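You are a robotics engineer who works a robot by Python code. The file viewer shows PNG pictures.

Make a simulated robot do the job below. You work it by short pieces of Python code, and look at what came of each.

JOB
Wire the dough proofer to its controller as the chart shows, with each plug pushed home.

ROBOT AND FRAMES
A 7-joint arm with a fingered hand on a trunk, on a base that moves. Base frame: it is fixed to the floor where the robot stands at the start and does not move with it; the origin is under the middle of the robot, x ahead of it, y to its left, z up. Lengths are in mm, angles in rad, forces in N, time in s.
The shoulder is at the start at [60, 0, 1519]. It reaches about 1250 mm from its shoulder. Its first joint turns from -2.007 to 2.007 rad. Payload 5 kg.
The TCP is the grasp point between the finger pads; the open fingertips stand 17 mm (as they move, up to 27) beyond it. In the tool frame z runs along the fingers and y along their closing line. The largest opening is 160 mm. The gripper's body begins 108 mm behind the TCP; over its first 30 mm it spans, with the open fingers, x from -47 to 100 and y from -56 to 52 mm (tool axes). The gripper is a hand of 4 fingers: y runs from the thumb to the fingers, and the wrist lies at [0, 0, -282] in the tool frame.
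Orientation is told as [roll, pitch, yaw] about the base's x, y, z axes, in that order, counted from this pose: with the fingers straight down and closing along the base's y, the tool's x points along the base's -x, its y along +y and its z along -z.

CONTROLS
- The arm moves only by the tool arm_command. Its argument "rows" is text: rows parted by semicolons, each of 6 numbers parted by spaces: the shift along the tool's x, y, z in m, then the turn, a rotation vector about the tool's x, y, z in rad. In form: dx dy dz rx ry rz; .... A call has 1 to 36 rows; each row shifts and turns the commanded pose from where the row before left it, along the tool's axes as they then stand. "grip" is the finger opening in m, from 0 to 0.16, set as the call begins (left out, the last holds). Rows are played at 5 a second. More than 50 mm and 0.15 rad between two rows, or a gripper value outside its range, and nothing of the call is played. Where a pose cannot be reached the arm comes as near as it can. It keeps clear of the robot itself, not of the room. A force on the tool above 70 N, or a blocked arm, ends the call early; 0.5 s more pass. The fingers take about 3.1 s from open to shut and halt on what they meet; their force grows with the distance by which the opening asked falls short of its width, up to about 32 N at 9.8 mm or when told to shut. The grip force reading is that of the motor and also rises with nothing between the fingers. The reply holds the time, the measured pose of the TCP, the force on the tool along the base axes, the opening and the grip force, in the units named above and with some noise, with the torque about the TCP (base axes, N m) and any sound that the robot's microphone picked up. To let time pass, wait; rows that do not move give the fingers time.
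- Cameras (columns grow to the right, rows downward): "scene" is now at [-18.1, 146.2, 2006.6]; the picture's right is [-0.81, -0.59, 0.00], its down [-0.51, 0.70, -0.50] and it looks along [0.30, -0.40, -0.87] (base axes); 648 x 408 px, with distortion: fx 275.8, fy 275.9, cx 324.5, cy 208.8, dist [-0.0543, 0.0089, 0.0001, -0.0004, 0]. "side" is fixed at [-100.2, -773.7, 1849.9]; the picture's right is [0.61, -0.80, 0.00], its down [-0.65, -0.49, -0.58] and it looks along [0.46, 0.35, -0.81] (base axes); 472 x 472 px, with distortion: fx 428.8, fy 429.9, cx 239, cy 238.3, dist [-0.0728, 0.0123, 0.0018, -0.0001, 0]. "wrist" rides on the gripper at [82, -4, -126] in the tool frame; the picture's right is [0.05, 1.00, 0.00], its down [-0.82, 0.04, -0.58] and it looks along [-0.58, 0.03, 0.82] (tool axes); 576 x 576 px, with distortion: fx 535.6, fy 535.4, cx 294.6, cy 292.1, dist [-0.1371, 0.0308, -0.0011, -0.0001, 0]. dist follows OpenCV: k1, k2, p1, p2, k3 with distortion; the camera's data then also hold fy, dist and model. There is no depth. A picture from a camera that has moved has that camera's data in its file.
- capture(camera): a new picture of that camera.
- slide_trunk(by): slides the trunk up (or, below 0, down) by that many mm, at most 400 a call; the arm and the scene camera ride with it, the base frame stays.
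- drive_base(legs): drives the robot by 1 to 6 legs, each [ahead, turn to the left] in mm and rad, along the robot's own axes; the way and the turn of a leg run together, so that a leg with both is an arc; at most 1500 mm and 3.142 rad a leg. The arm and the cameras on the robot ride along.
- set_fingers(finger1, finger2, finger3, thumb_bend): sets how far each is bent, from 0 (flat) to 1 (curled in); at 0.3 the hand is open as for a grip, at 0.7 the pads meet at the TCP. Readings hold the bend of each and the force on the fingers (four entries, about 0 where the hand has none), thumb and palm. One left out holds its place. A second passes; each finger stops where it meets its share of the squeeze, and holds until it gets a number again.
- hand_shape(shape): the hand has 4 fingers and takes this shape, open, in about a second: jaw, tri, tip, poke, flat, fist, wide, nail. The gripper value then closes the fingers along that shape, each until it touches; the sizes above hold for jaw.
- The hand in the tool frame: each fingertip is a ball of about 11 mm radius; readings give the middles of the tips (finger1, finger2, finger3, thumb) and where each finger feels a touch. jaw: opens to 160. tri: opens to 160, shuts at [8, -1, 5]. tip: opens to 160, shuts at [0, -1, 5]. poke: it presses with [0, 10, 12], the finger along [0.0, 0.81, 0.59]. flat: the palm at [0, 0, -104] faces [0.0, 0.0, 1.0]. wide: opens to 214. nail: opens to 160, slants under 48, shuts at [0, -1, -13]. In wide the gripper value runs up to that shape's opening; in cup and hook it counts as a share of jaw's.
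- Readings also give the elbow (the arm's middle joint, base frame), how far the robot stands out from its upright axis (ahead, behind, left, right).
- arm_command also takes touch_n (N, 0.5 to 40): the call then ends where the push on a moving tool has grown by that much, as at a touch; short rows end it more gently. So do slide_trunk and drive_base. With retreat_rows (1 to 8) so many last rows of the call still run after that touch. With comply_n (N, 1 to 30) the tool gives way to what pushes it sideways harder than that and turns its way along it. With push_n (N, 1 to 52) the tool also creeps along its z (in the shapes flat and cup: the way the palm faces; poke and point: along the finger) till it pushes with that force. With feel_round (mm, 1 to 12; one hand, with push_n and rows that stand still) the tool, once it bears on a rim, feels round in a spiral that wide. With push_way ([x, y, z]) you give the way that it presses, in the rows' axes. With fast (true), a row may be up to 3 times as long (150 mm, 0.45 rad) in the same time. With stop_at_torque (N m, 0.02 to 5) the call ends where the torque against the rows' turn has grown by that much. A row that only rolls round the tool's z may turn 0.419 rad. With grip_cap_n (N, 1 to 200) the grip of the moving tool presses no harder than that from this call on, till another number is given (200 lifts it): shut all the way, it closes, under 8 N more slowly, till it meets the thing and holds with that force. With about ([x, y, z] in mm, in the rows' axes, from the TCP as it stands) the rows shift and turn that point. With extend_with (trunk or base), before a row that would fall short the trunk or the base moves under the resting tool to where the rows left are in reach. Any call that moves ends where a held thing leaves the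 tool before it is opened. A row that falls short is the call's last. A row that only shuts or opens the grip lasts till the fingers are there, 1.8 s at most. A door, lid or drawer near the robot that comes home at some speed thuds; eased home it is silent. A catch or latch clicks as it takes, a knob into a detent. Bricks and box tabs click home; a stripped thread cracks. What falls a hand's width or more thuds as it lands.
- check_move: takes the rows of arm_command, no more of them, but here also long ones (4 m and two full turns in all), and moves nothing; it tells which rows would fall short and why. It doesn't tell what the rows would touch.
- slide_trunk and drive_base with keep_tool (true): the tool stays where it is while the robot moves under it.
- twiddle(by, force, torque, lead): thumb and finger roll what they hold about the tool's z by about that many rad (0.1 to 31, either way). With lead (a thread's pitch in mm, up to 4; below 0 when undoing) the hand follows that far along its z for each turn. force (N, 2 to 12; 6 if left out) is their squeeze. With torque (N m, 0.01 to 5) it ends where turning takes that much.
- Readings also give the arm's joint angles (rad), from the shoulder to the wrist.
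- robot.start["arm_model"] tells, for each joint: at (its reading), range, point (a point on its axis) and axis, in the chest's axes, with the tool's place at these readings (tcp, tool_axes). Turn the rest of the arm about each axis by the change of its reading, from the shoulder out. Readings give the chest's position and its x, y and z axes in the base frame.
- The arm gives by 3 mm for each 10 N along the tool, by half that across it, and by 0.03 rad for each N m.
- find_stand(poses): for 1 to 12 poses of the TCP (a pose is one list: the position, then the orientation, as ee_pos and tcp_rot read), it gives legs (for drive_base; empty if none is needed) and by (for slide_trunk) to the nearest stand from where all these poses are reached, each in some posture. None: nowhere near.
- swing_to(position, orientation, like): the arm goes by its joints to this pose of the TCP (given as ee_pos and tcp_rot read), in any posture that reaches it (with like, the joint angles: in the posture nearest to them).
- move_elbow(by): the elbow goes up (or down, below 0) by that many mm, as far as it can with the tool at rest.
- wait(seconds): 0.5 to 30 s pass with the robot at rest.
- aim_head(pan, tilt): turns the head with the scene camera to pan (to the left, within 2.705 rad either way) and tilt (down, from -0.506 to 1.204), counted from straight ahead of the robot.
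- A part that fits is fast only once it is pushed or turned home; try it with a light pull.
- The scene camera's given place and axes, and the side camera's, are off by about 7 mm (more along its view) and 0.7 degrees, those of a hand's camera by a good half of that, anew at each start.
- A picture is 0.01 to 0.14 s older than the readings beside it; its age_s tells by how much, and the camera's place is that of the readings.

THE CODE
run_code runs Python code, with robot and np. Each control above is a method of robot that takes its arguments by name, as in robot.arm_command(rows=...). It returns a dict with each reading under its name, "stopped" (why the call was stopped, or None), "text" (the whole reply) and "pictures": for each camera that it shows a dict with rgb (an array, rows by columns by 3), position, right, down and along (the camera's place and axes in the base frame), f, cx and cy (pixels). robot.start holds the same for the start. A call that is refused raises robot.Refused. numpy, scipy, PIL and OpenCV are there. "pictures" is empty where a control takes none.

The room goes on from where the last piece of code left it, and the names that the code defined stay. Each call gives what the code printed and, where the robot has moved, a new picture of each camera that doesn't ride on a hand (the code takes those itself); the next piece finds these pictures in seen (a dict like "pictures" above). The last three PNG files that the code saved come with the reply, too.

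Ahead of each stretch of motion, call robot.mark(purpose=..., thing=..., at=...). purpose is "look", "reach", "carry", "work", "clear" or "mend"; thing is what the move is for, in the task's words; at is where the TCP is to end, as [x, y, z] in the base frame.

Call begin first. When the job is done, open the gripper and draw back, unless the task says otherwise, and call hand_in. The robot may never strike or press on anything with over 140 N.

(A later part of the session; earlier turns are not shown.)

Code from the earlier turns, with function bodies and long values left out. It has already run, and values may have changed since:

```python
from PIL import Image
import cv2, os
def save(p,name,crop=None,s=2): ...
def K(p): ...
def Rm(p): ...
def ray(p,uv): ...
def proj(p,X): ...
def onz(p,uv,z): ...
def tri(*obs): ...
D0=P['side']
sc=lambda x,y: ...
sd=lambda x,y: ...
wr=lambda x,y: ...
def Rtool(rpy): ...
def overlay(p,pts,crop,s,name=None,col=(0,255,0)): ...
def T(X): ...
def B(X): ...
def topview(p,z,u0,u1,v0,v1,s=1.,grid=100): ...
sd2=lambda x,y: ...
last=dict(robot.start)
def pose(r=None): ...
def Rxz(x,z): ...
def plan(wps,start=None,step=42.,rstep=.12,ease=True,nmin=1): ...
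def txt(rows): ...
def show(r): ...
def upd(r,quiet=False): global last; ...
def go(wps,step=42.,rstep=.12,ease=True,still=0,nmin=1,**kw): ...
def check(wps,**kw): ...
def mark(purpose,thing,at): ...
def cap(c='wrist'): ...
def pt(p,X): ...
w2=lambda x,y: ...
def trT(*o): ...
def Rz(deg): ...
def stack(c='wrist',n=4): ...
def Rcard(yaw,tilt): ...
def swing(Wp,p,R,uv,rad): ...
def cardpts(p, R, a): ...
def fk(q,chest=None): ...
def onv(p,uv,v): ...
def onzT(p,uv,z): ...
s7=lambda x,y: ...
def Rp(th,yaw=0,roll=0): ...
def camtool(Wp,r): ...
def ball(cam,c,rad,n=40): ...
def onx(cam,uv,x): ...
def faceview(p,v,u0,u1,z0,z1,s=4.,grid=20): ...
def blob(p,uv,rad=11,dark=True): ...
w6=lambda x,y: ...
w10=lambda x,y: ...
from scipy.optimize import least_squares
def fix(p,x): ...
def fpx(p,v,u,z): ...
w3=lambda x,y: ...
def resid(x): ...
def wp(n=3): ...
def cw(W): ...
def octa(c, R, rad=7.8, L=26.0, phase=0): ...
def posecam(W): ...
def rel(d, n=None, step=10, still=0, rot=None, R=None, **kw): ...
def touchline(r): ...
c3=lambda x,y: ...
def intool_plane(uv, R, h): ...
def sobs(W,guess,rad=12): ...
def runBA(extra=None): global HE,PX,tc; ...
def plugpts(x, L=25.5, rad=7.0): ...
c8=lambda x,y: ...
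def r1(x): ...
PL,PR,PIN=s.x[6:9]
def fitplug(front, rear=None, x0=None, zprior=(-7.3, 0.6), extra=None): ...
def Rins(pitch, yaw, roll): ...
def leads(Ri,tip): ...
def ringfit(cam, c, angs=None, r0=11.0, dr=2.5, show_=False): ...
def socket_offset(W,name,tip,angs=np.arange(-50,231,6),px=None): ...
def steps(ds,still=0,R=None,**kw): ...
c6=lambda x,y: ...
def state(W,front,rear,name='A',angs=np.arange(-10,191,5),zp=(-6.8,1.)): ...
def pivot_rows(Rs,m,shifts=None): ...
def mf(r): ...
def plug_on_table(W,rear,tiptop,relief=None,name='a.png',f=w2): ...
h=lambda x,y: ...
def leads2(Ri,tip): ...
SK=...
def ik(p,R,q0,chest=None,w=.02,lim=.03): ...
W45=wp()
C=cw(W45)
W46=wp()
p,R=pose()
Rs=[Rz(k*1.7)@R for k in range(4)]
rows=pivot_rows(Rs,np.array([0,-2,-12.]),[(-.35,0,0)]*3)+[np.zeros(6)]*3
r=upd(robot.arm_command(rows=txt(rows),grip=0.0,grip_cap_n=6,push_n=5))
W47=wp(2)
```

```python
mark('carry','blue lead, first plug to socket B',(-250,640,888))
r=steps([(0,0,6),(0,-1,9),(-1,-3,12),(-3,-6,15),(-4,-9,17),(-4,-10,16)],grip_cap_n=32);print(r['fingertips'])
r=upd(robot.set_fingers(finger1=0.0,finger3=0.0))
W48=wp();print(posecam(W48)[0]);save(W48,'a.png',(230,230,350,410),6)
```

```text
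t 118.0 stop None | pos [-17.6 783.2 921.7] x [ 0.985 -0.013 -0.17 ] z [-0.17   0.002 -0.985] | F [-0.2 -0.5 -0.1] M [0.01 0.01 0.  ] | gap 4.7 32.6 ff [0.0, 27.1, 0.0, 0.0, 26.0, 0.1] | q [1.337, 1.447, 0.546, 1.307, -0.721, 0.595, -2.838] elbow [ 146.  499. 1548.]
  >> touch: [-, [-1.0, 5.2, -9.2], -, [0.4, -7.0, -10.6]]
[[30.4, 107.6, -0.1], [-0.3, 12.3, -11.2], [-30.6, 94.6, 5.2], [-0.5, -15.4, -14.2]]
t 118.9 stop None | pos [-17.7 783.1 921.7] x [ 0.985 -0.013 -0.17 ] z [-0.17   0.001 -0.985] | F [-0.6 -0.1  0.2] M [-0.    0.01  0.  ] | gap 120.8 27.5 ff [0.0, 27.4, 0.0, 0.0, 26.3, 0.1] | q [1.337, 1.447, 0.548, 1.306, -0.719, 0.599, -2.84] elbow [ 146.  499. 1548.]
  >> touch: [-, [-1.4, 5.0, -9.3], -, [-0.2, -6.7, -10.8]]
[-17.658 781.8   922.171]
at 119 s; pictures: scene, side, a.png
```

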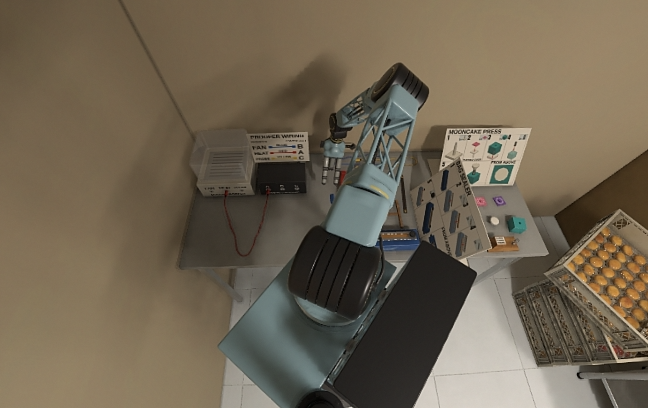

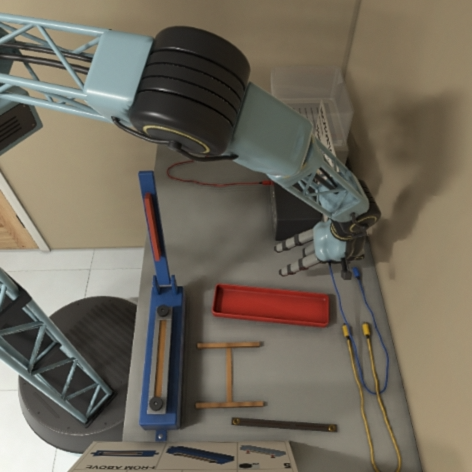

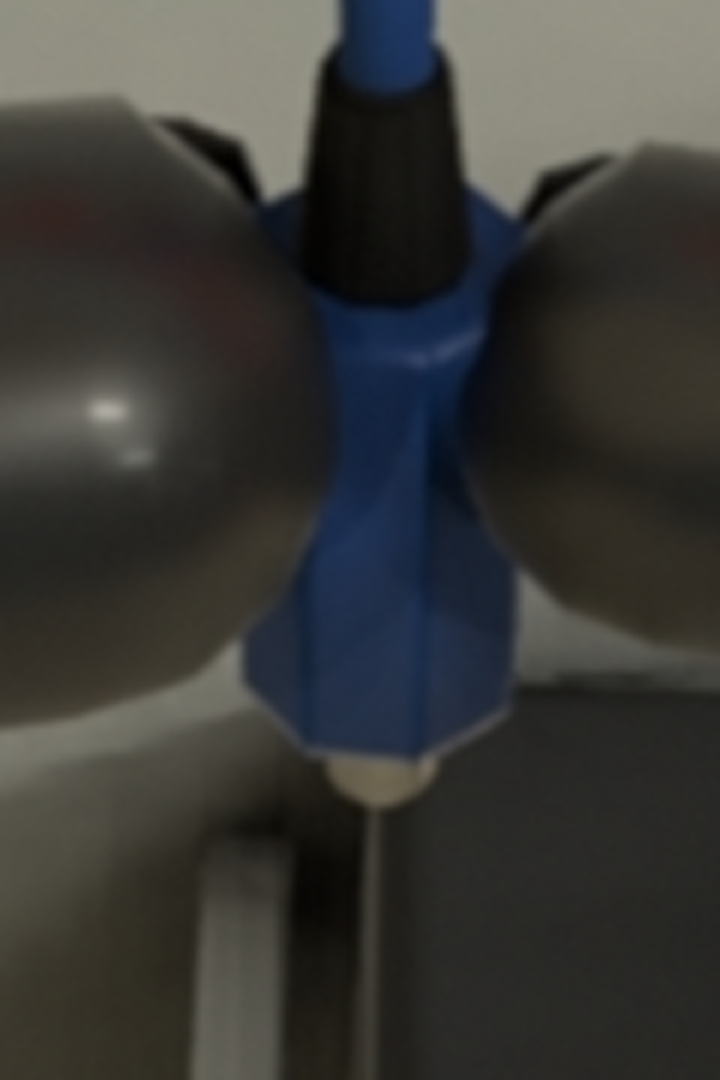

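```python
xp,axp=fitplug({0:c6(245,680),1:c6(305,751),2:c6(420,761),3:c6(511,713)},{2:c6(424,372)},x0=[4,0,-7.5,.13,0,-.25],zprior=(-7.2,.4))
tip=xp[:3]+axp*(PL+PIN)
Ri=Rins(np.degrees(xp[3]),np.degrees(xp[4]),32)
tgt=SK['B']+[0,-7,0]-Ri@tip
wps=[((-45,700,1000),Rp(10,70,0)),((-95,600,995),Rp(10,35,10)),((-205,580,930),Rp(8,8,27)),(tgt+[0,-12,2],Ri),(tgt,Ri)]
check(wps)
r=go(wps,step=34,still=1);print(r['fingertips'])
W49=wp();print(posecam(W49)[0],tgt);save(W49,'a.png',(230,230,350,430),6)
d=socket_offset(W49,'B',tip,np.arange(-75,195,6))
```

```text
rear [ 4.343 -0.896 -7.778] pitch/yaw/roll [  7.973   3.158 -13.065] tip [-29.53    0.991  -3.034] cost 0.9 sd [0.371 0.183 0.447 0.009 0.007 0.017]
17 every row is in reach
fingertips at the last pose, as now bent (base frame): [[644.0, -250.0, 955.0], [586.0, -327.0, 905.0], [679.0, -298.0, 973.0], [565.0, -341.0, 893.0]]
t 123.1 stop None | pos [-249.6  623.4  888.8] x [-0.115 -0.99  -0.087] z [-0.528  0.135 -0.838] | F [0.7 0.4 0. ] M [ 0.02 -0.01  0.02] | gap 122.0 27.3 ff [0.0, 27.8, 0.0, 0.0, 26.9, 0.0] | q [1.312, 1.51, 0.567, 1.763, -0.15, -0.052, -1.688] elbow [ 133.  504. 1515.]
  >> touch: [-, [-0.8, 5.5, -8.5], -, [0.4, -6.3, -9.6]]
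[[29.9, 118.6, -9.4], [-0.3, 12.3, -11.2], [-30.3, 126.8, -15.6], [-0.5, -15.4, -14.2]]
[-249.464  623.351  889.645] [-250.914  622.465  888.528]
socket [-247.711  659.824  896.056] ring 10.875 tip [-245.302  652.201  895.341] offset [-2.409  7.622  0.715] (plane-based [-1.734  6.099  1.707] )
at 123 s; pictures: scene, side, a.png
```

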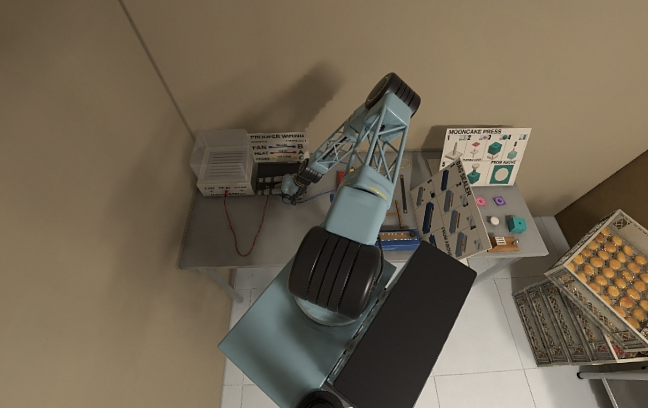

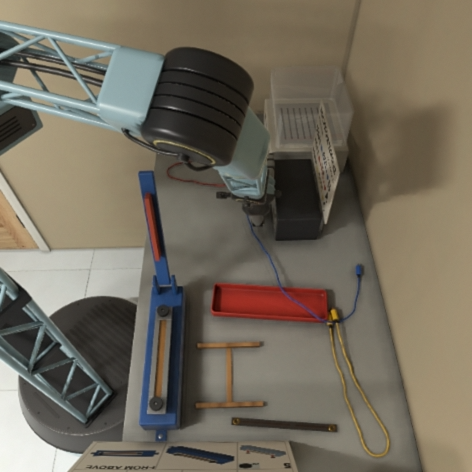

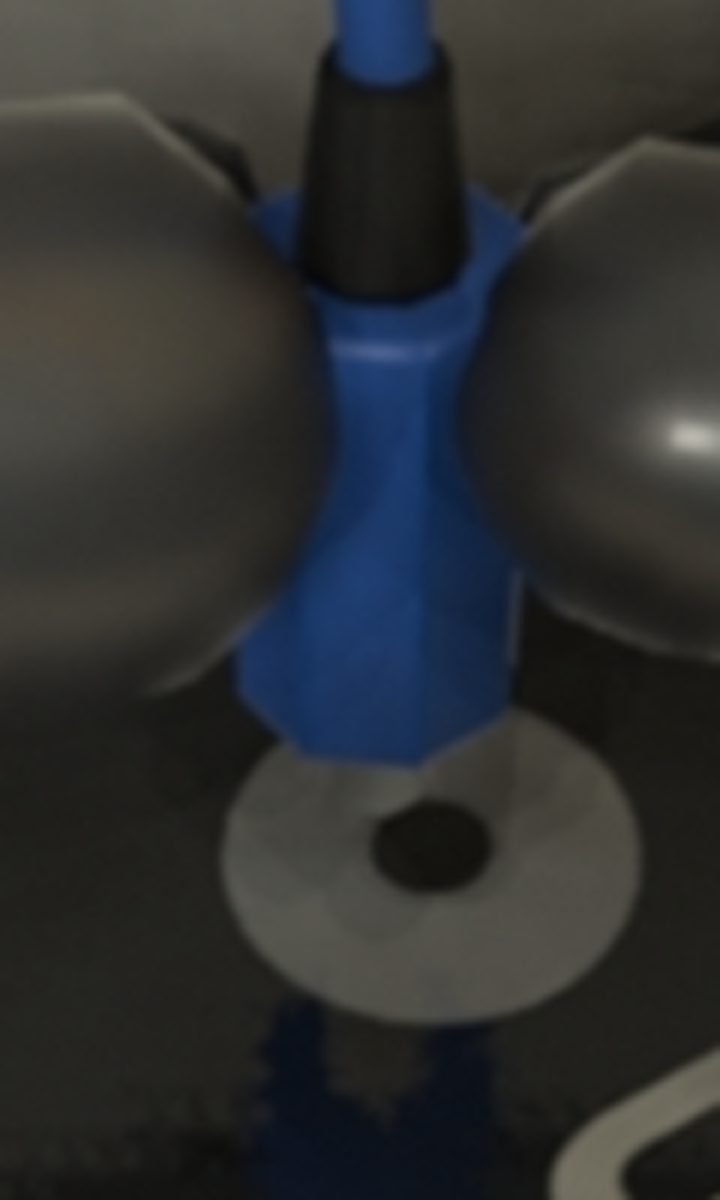

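```python
xp,axp=fitplug({0:c6(238,688),1:c6(301,758),2:c6(418,769),3:c6(509,720)},{2:c6(423,366)},x0=xp,zprior=(-7.2,.4))
tip=xp[:3]+axp*(PL+PIN);print(posecam(W49)[1]@axp)
d=socket_offset(W49,'B',tip,np.arange(-65,185,4))
D=stack('side',6)
Image.fromarray(topview(D,857,-200,480,560,960,2,50)).save('a.png');save(D,'b.png',(300,280,380,360),12)
```

```text
rear [ 4.464 -1.    -7.765] pitch/yaw/roll [  6.361   2.881 -13.68 ] tip [-29.538   0.722  -3.975] cost 0.7 sd [0.362 0.182 0.439 0.009 0.007 0.017]
[0.013 1.    0.023]
socket [-247.737  659.888  896.023] ring 10.87 tip [-244.576  652.068  895.982] offset [-3.161  7.82   0.04 ] (plane-based [-2.458  6.232  1.073] )
at 123 s; pictures: a.png, b.png
```

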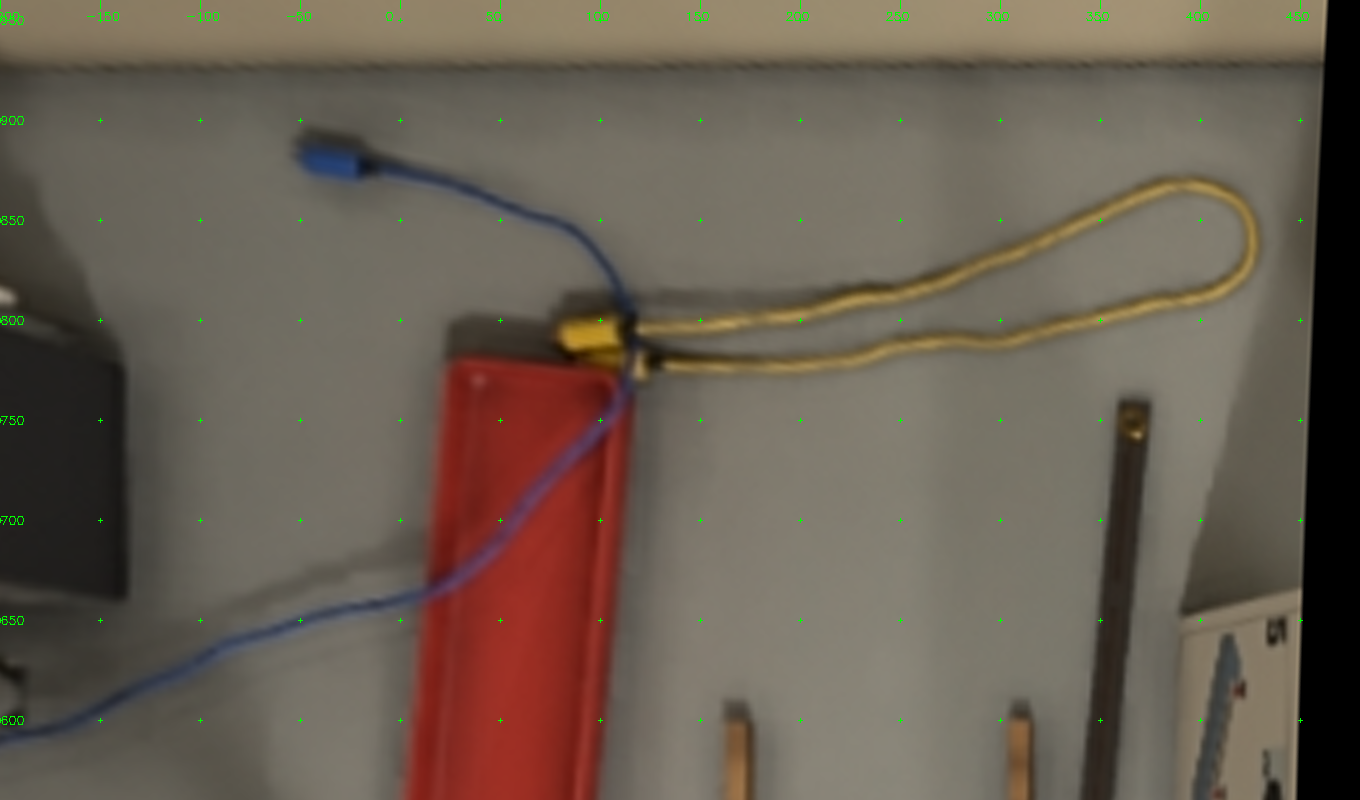

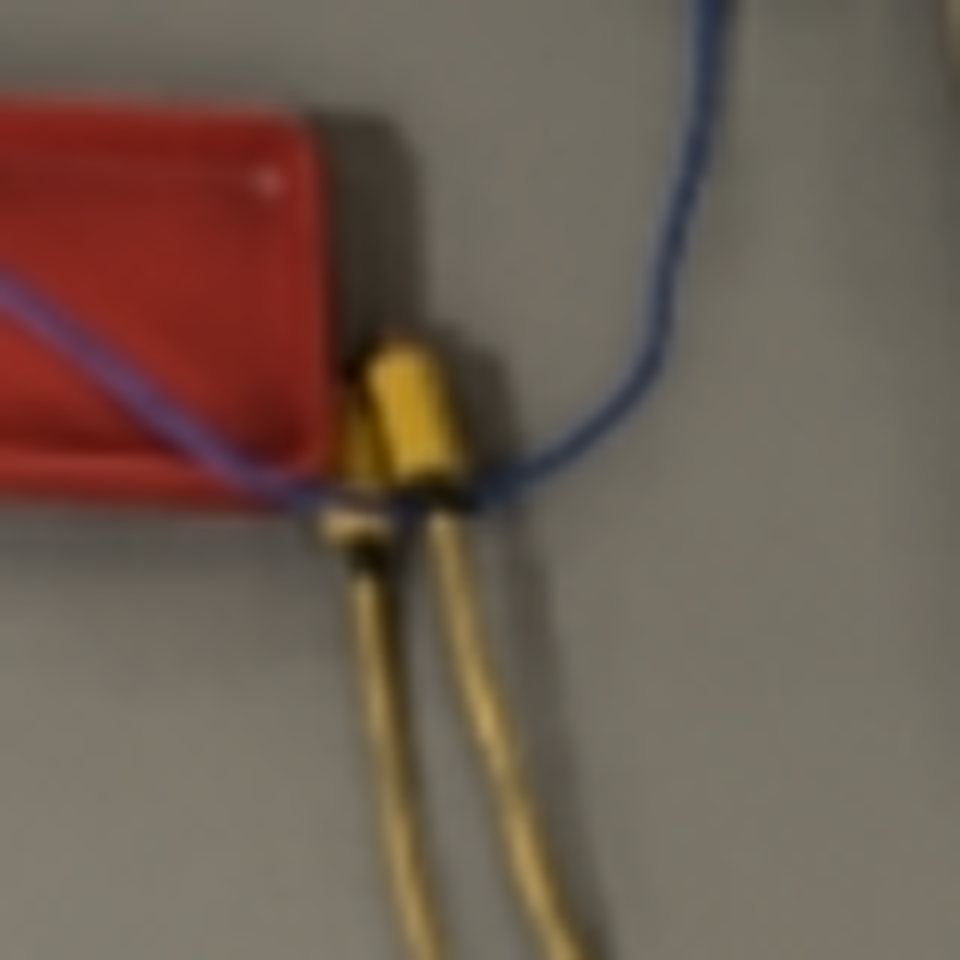

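```python
mark('work','blue plug into socket B',(-252,640,888))
r=steps([(-1.8,2,.2),(-1.2,2,0),(0,2,0)]+[(0,1.2,0)]*5,touch_n=3,still=1);print('mean',mf(r))
W50=wp();print(posecam(W50)[0]);save(W50,'a.png',(230,230,350,430),6)
```

```text
t 125.6 stop stopped in row 9: the force on the tool changed by as much as was asked; the commanded pose now lies on the row's line, as far along as the tool got | pos [-254.2  633.3  889.7] x [-0.115 -0.989 -0.088] z [-0.528  0.136 -0.838] | F [-0.5 -0.2  0. ] M [ 0.01 -0.01  0.  ] | gap 122.5 26.9 ff [0.0, 28.3, 0.0, 0.1, 26.5, 0.0] | q [1.3, 1.511, 0.571, 1.74, -0.148, -0.038, -1.681] elbow [ 130.  509. 1516.]
  >> touch: [-, [-2.4, 5.3, -8.1], -, [1.1, -7.6, -10.0]]
mean None
[-252.468  632.381  888.715]
at 126 s; pictures: scene, side, a.png
```

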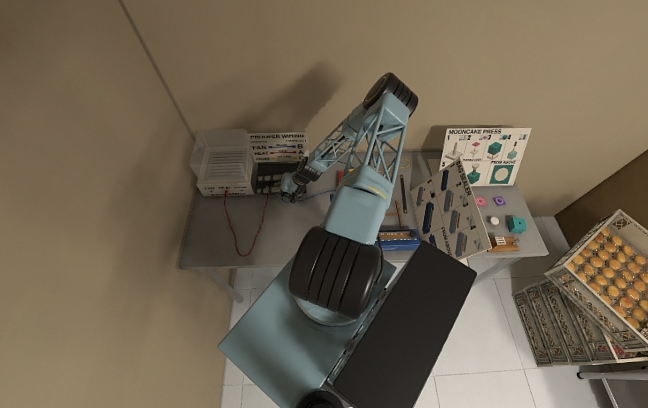

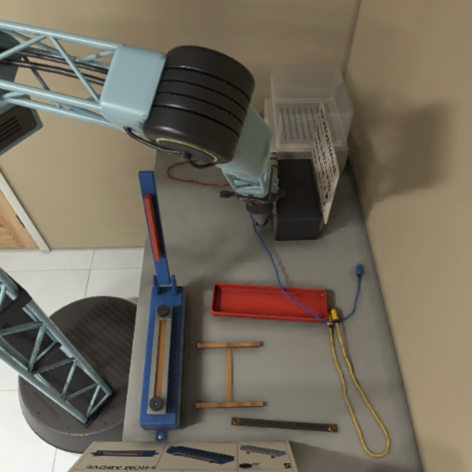

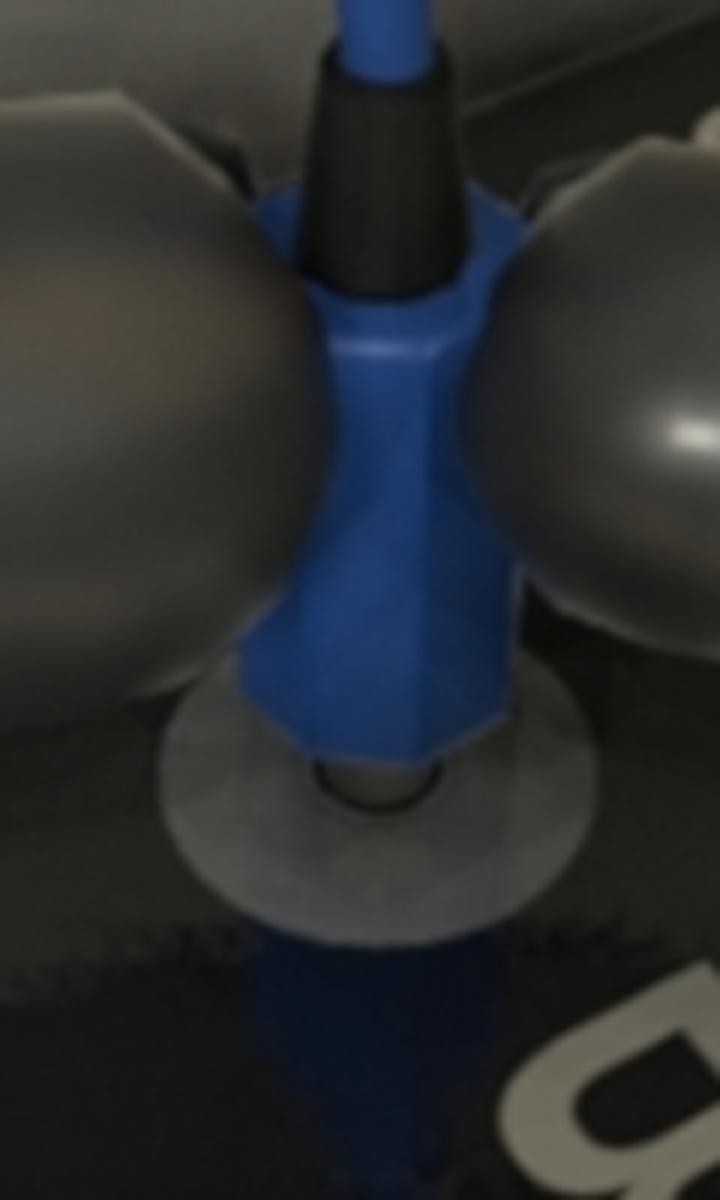

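```python
def push_home(first=((0,1.5,.3),(0,1.5,.2))):
    r=steps(list(first)+[(0,1.5,0)]*8,touch_n=19,still=2);print('mean',mf(r))
    snap='snap' in r['text'];f=-T(r['ft_force'])[1] if mf(r) is None else -mf(r)[1]
    Wa=wp(2)
    if snap:
        back=.58*f+2.2
        r=steps([(0,-back/5,0)]*5,still=3);print('pull mean',mf(r))
    Wb=wp(2)
    save(Wa,'a.png',(230,230,350,430),5);save(Wb,'b.png',(230,230,350,430),5)
    Image.fromarray(np.hstack([np.array(Image.open('a.png')),np.array(Image.open('b.png'))])).save('a.png');os.remove('b.png')
    return snap
print(push_home())
```

```text
t 128.2 stop None | pos [-253.2  640.3  888.2] x [-0.115 -0.99  -0.083] z [-0.529  0.132 -0.838] | F [  1.3 -15.   -1. ] M [ 0.03  0.   -0.03] | gap 122.7 29.4 ff [0.1, 28.9, 0.0, 0.1, 29.9, 0.0] | q [1.297, 1.513, 0.572, 1.716, -0.15, -0.012, -1.676] elbow [ 126.  510. 1512.]
  >> touch: [-, [-2.1, 5.2, -7.7], -, [-0.6, -6.7, -8.5]]
  >> heard: snap
mean [  1.2 -14.7  -0.8]
t 129.8 stop None | pos [-251.6  639.9  888.8] x [-0.116 -0.989 -0.088] z [-0.527  0.136 -0.839] | F [-0.4  5.4 -2.3] M [-0.06  0.    0.06] | gap 122.7 28.0 ff [0.0, 28.7, 0.0, 0.0, 27.9, 0.0] | q [1.299, 1.511, 0.572, 1.724, -0.154, -0.023, -1.674] elbow [ 127.  507. 1516.]
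  >> touch: [-, [-2.7, 5.5, -6.8], -, [-0.9, -7.0, -8.5]]
pull mean [-0.9  5.3 -2.1]
True
at 130 s; pictures: scene, side, a.png
```

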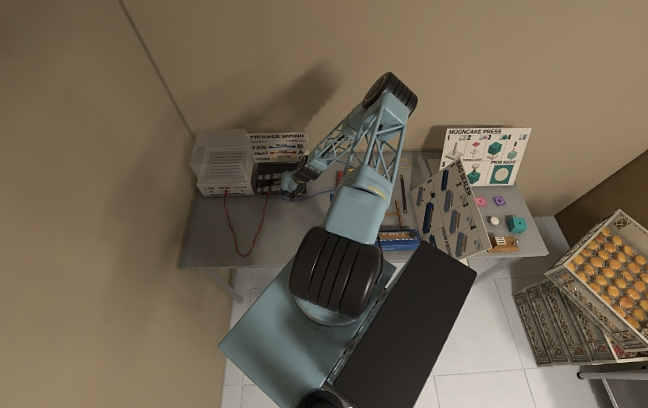

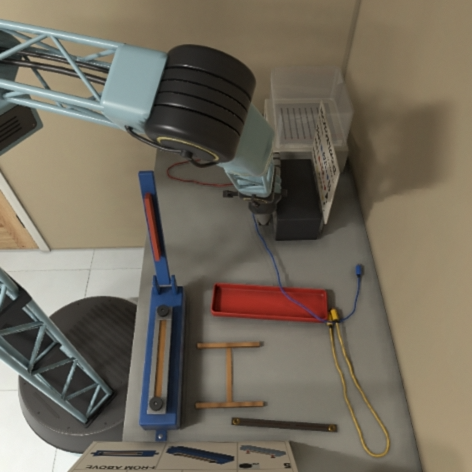

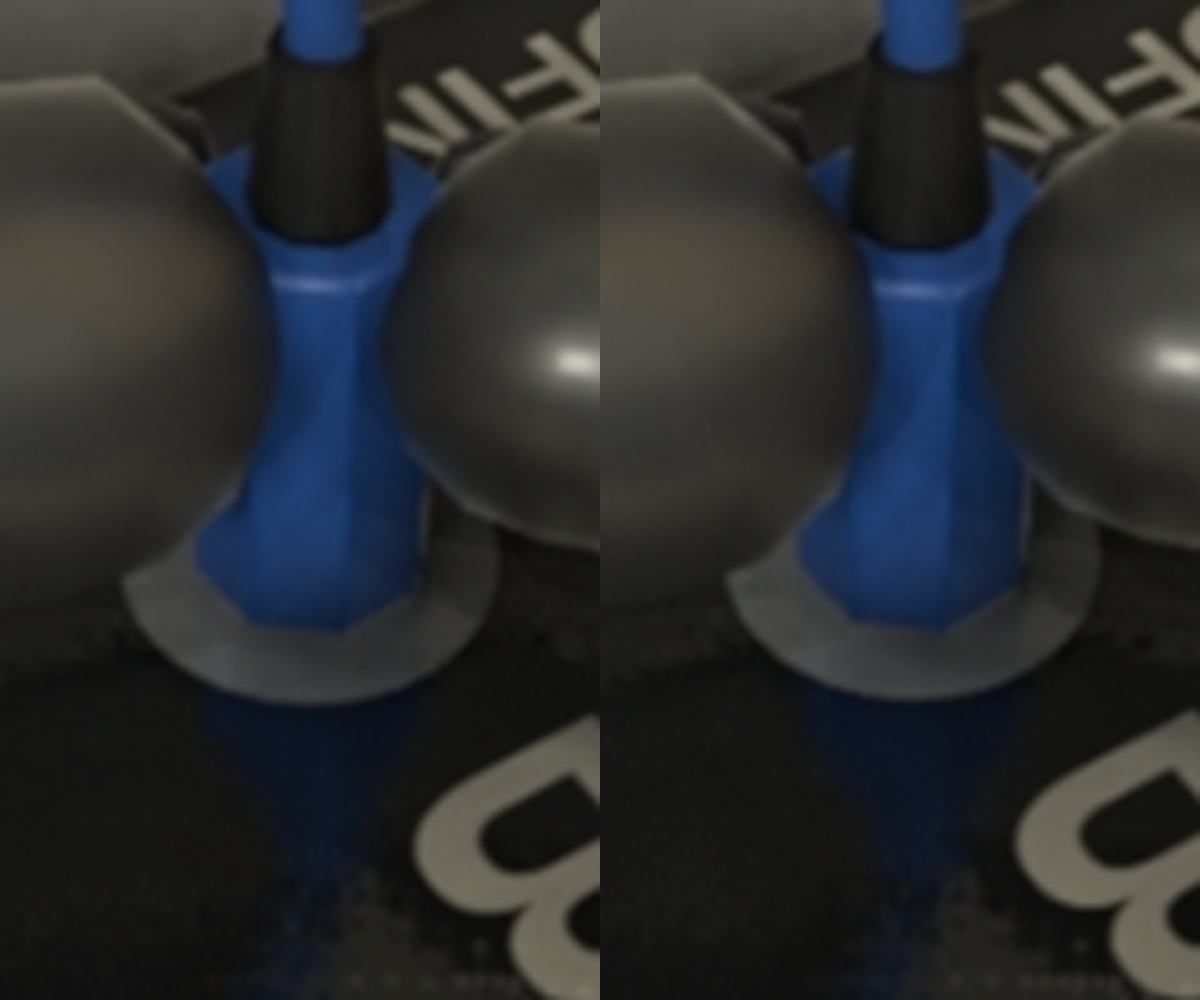

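```python
p,R=pose()
mark('clear','blue plug in socket B',p-40*R[:,2]+[0,-28,0])
r=steps([(0,1.2,0)],grip=0.022,still=2);print(r['fingertips'])
p,R=pose()
mark('reach','yellow lead, first plug',(135,790,865))
wps=[(p-24*R[:,2]+[0,-4,0],R),(p-55*R[:,2]+[0,-25,0],R),((-90,630,1030),Rp(10,25,12)),((60,720,1060),Rp(10,58,0)),((140,785,1040),Rp(10,72,0))]
check(wps)
r=go(wps,step=40)
r=upd(robot.slide_trunk(by=-110))
W51=wp();print(posecam(W51)[0]);save(W51,'a.png',None,2)
```

```text
t 130.9 stop None | pos [-252.2  639.1  890.6] x [-0.116 -0.989 -0.088] z [-0.527  0.136 -0.839] | F [0.4 0.3 0.3] M [ 0.01  0.02 -0.03] | gap 18.0 0.1 ff [0.0, 0.0, 0.0, 0.1, 0.1, 0.0] | q [1.299, 1.51, 0.572, 1.73, -0.154, -0.026, -1.674] elbow [ 127.  507. 1516.]
[[29.9, 119.9, -9.7], [-0.8, 19.7, -11.8], [-30.3, 126.8, -15.6], [-1.1, -24.0, -14.2]]
17 every row is in reach
fingertips at the last pose, as now bent (base frame): [[309.0, -599.0, 1043.0], [372.0, -681.0, 1050.0], [361.0, -572.0, 1059.0], [387.0, -723.0, 1052.0]]
t 134.8 stop None | pos [ 139.1  783.  1038.7] x [ 0.936 -0.304 -0.178] z [-0.17   0.053 -0.984] | F [ 0.  -0.4  0.6] M [ 0.04 -0.    0.03] | gap 22.6 0.0 ff [0.0, 0.0, 0.1, 0.0, 0.0, 0.0] | q [1.58, 1.285, 0.611, 1.384, -0.677, 0.682, -2.742] elbow [ 247.  431. 1631.]
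t 136.6 stop None | pos [140.1 783.1 929.3] x [ 0.935 -0.306 -0.178] z [-0.169  0.055 -0.984] | F [ 0.6 -0.2  0.1] M [ 0.01 -0.01  0.02] | gap 22.6 0.0 ff [0.0, 0.0, 0.0, 0.0, 0.0, 0.0] | q [1.573, 1.278, 0.6, 1.388, -0.661, 0.675, -2.747] elbow [ 241.  431. 1521.]
[140.658 782.775 928.686]
at 137 s; pictures: scene, side, a.png
```

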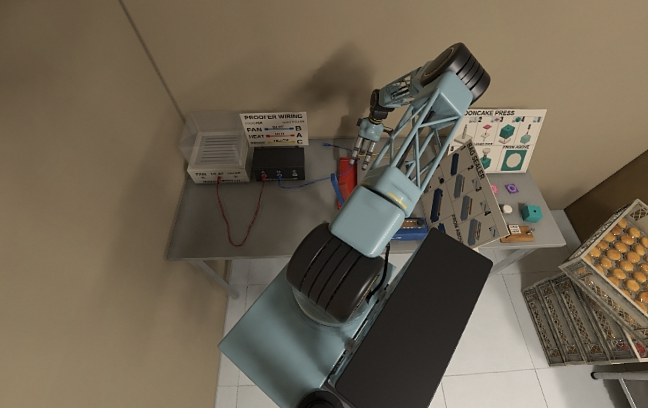

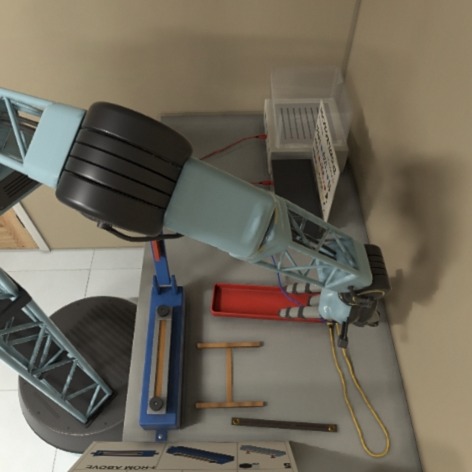

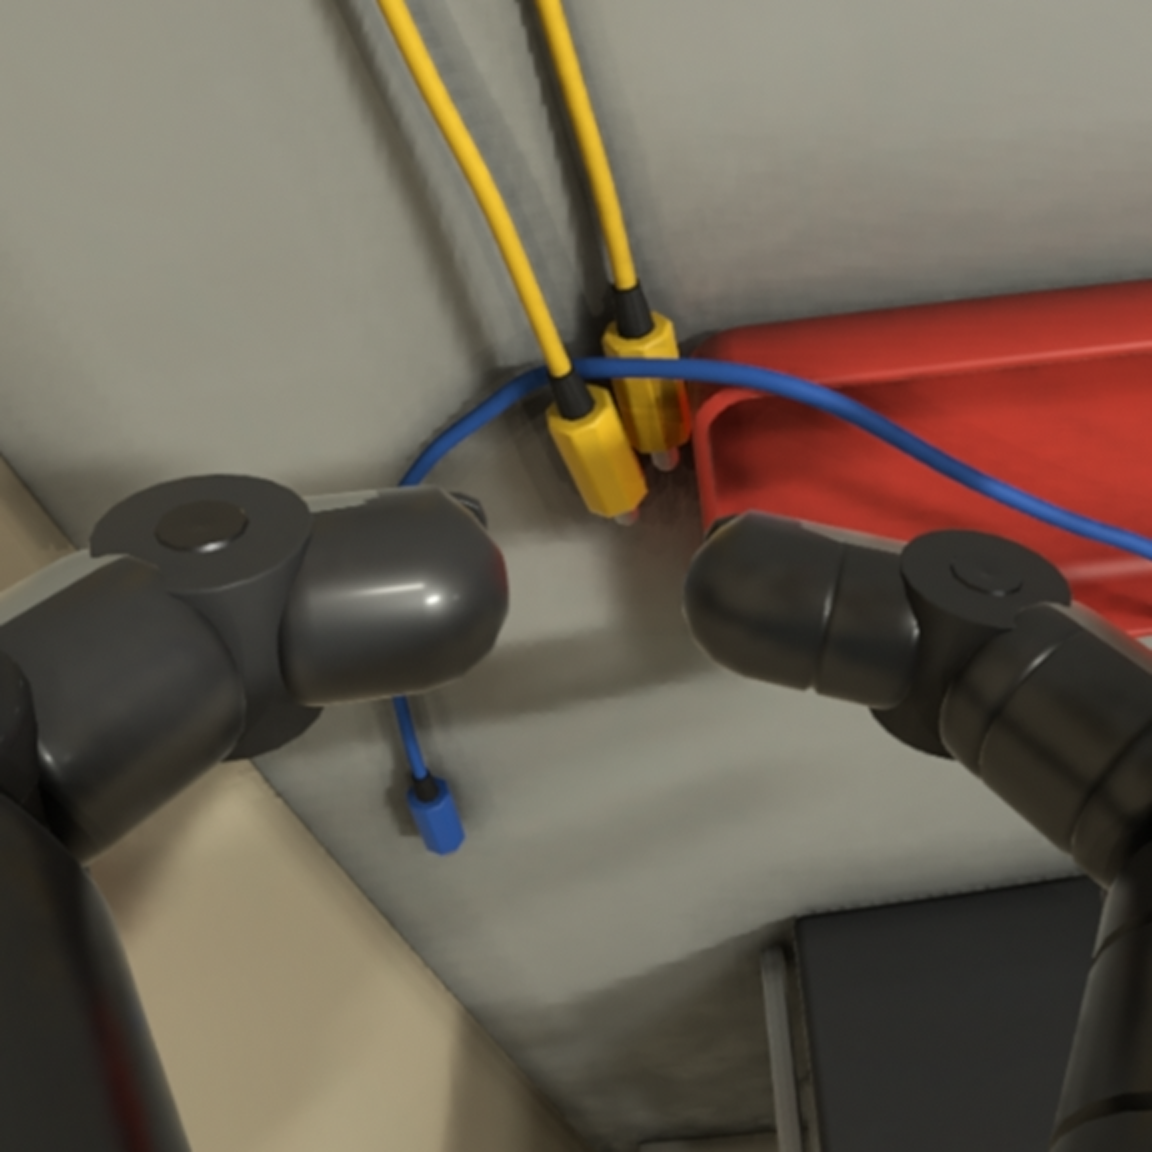

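```python
def tvpx(p,z,u0,v1,s,x,y): return pt(p,(u0+x/s,v1-y/s,z))
D106=None
known=[((-696,292,848),sd(402,288),2),((-43.7,434.6,851),sd2(200,940),1.5),((-463.8,458.1,852),sd2(248,445),2),
 ((-518,617,857),sd2(476,390),1.5),((-568,618,857),sd2(476,343),1.5),
 ((-10.5,820.5,857),sd2(849,969),1),((-15,870.6,857),sd2(931,962),1),((-136.7,777.7,850),sd2(752,805),1.5),((-136.5,658.3,850),sd2(567,810),1.5)]
def rs(x): return np.concatenate([x[:3]/7,x[3:]/.012]+[(pt(fix(D0,x),X)-np.array(uv))/s for X,uv,s in known])
s=least_squares(rs,np.zeros(6),x_scale=[1,1,1,.002,.002,.002]);HS=s.x;print(HS[:3],np.degrees(HS[3:]),s.fun[6:].round(1))
Dc=fix(D,HS);C=cw(W51)
c12=lambda x,y:(300+(x+.5)/12-.5,280+(y+.5)/12-.5)
print('back relief end',trT((C,w2(562,375)),(Dc,c12(440,515))))
print('back rear',trT((C,w2(577,408)),(Dc,c12(430,475))))
print('back front',trT((C,w2(617,495)),(Dc,c12(395,345))))
print('front relief end',trT((C,w2(626,288)),(Dc,c12(366,575))),onzT(C,w2(626,288),857))
print('front rear',onzT(C,w2(638,333),857),'tip',onzT(C,w2(668,470),859.4))
print('tray corner',trT((C,w2(703,412)),(Dc,c12(318,452))),[onzT(C,w2(*q),876).round(0) for q in((703,412),(712,520),(1150,345),(850,385))],'foot',onzT(C,w2(730,330),851),onzT(C,w2(1150,281),851))
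print('blue plug',onzT(C,w2(427,795),857),onzT(C,w2(447,850),863),'table edge',onzT(C,w2(250,762),850),onzT(C,w2(0,455),850))
for z in(862,868,874): print(z,onzT(C,w2(577,408),z),onzT(C,w2(617,495),z),onzT(C,w2(480,190),z))
save(W51,'a.png',(240,120,400,280),7)
Image.fromarray(topview(Dc,857,-200,520,440,960,2,50)).save('b.png')
```

```text
[-0.278  2.317  0.417] [0.207 0.033 0.032] [ 1.   0.2  0.5  0.2  1.   0.1 -0.7 -0.6 -0.9 -0.3  0.2  0.4  0.1  0.1 -0.3  0.  -0.6 -0.1]
back relief end (array([130.5, 791. , 870.3]), [0.5, 0.5])
back rear (array([119.9, 791.1, 866.8]), [0.5, 0.5])
back front (array([ 82.2, 792.3, 850. ]), [0.4, 0.4])
front relief end (array([136.3, 777.3, 854.5]), [0.3, 0.3]) [137.401 777.285 857.   ]
front rear [127.192 777.367 857.   ] tip [ 93.976 778.645 859.4  ]
tray corner (array([115.8, 767.5, 870.6]), [0.4, 0.4]) [array([119., 767., 876.]), array([ 93., 771., 876.]), array([115., 686., 876.]), array([119., 740., 876.])] foot [119.543 760.021 851.   ] [111.199 675.993 851.   ]
blue plug [-13.542 875.684 857.   ] [-36.1   877.136 863.   ] table edge [  6.405 927.177 850.   ] [131.004 927.11  850.   ]
862 [116.394 792.563 862.   ] [ 92.088 790.359 862.   ] [165.296 796.373 862.   ]
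868 [120.608 791.323 868.   ] [ 97.138 789.195 868.   ] [167.829 795.002 868.   ]
874 [124.822 790.084 874.   ] [102.188 788.031 874.   ] [170.361 793.631 874.   ]
at 137 s; pictures: a.png, b.png
```

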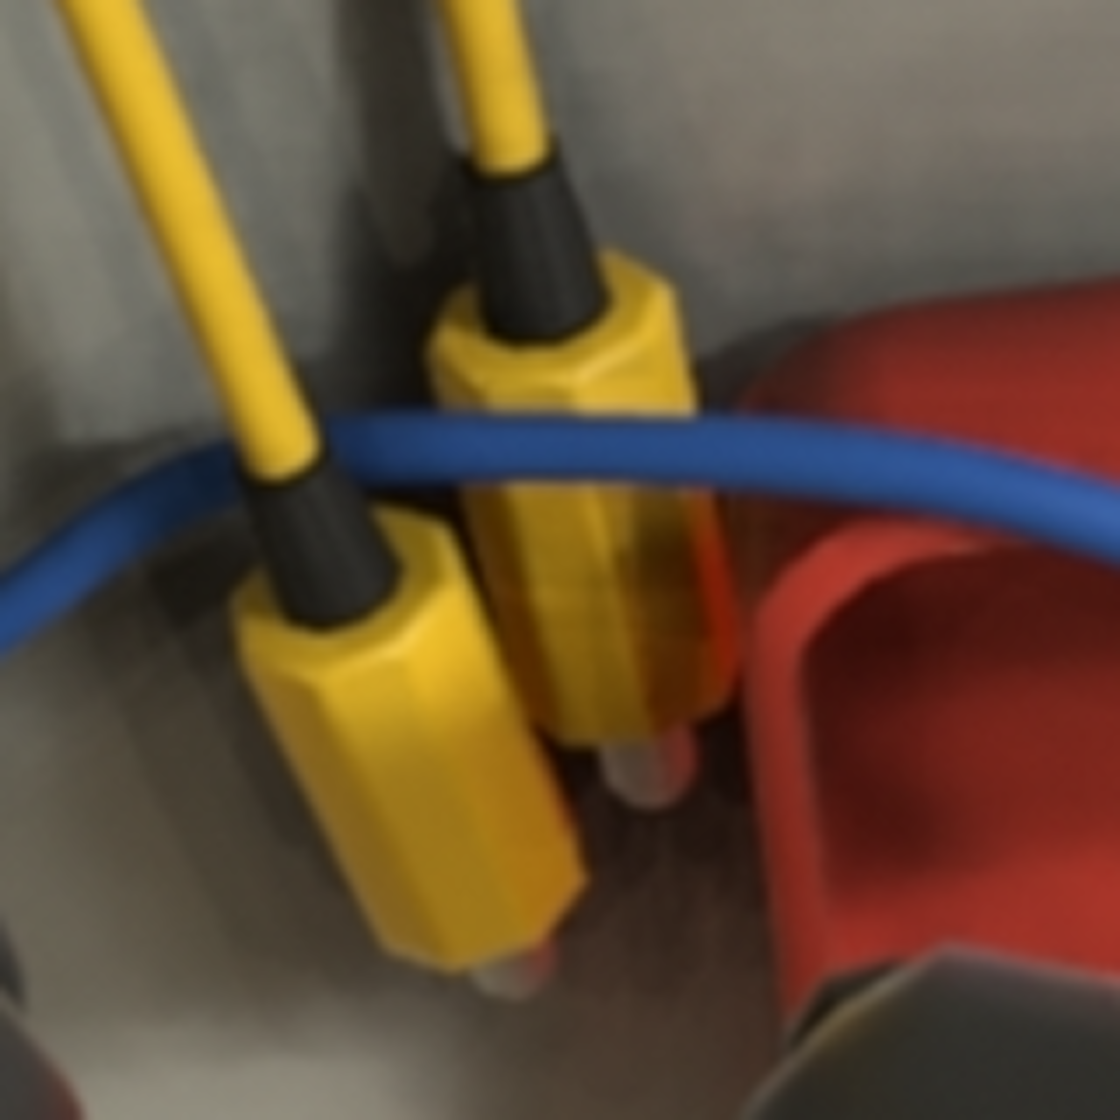

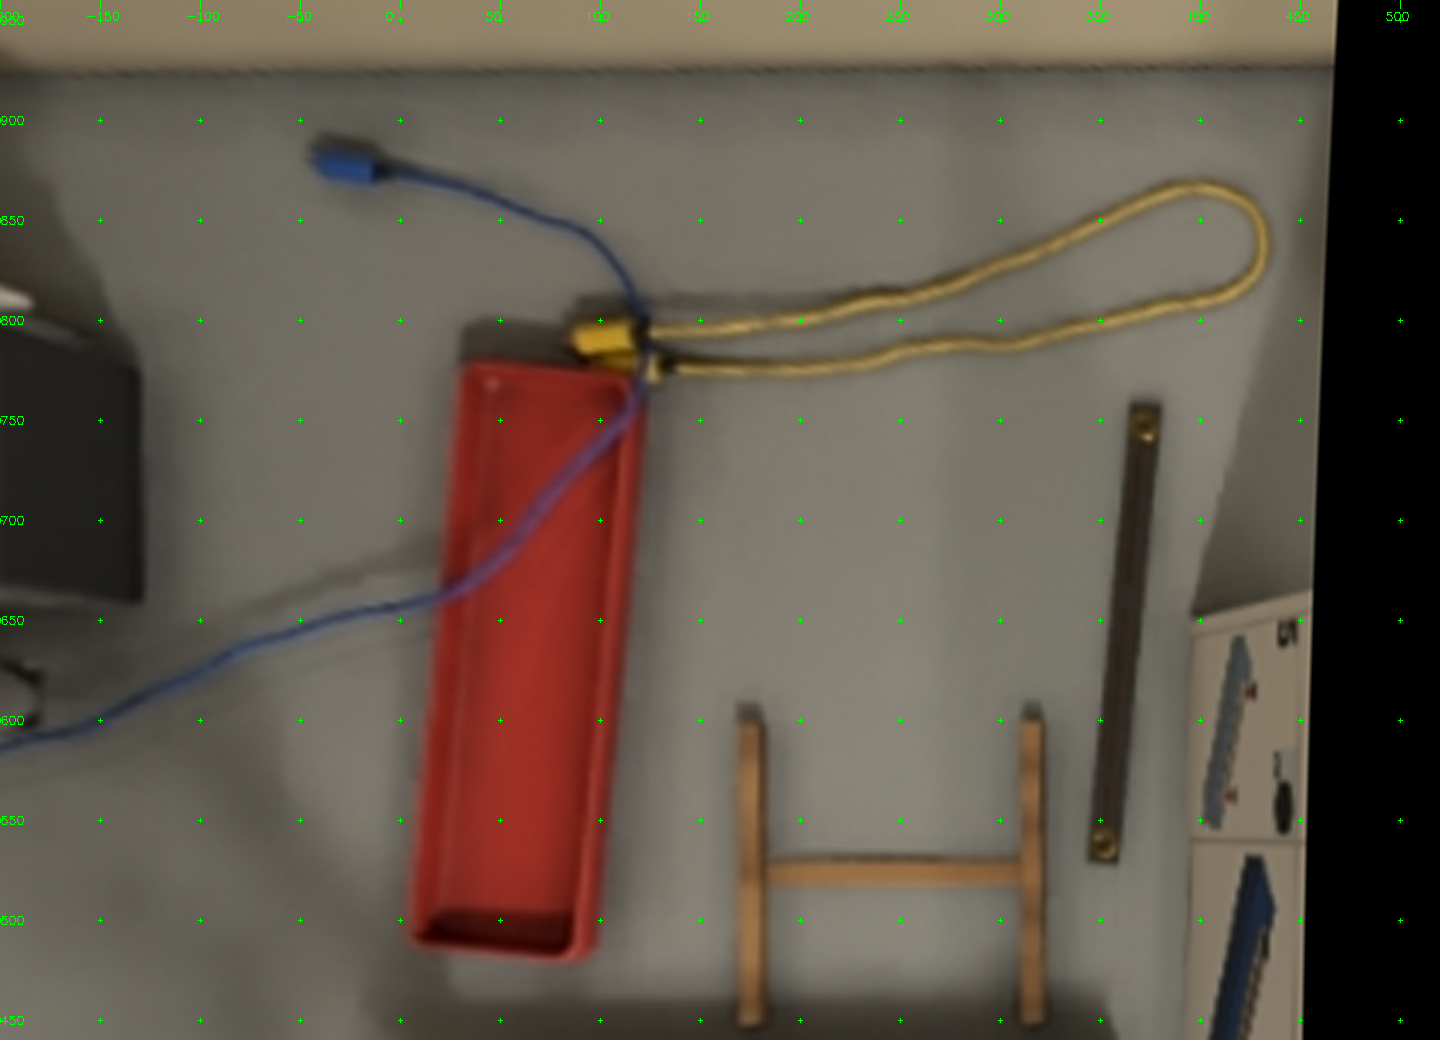

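```python
import inspect
W=wp(4);save(W,'a.png',None,2)
D=fix(stack('side',5),HS);S=stack('scene',5)
Image.fromarray(topview(D,857,-700,600,300,940,1.3)).save('b.png')
Image.fromarray(topview(S,857,-700,600,300,940,1.3)).save('c.png')
print(pose());print(last['text'])
```

```text
(array([140.122, 783.145, 929.3  ]), array([[ 0.935, -0.311, -0.169],
       [-0.306, -0.95 ,  0.055],
       [-0.178,  0.   , -0.984]]))
time: 136.6
ee_pos: [380.3, -698.8, 929.3]
tcp_rot: [0.0, -0.179, 0.359]
ft_force: [-0.6, -0.2, 0.1]
ft_torque: [-0.01, 0.0, 0.02]
finger_gap: 22.6
finger_force: 0.0
shape: nail
bend: [0.01, 0.7, 0.0, 0.55]
finger forces: [0.0, 0.0, 0.0, 0.0, 0.0, 0.0]
fingertips: [[30.0, 125.3, -15.1], [0.3, 20.6, -12.0], [-29.7, 125.0, -14.8], [-1.1, -24.0, -14.2]]
joint angles: [1.573, 1.278, 0.6, 1.388, -0.661, 0.675, -2.747]
elbow: [80.8, -487.0, 1521.3]
trunk travel left (down, up): [-767.0, 223.0]
robot x, y, heading: [1.3, 1.9, -0.003]
stands out: [418.0, 310.0, 350.0, 792.0]
chest position: [1.4, -0.2, 1412.1]
chest axes: [[1.0, 0.0, 0.0], [0.0, 1.0, 0.0003], [0.0, -0.0003, 1.0]]
head pan, tilt: [-0.941, 1.045]
at 137 s; pictures: a.png, b.png, c.png
```

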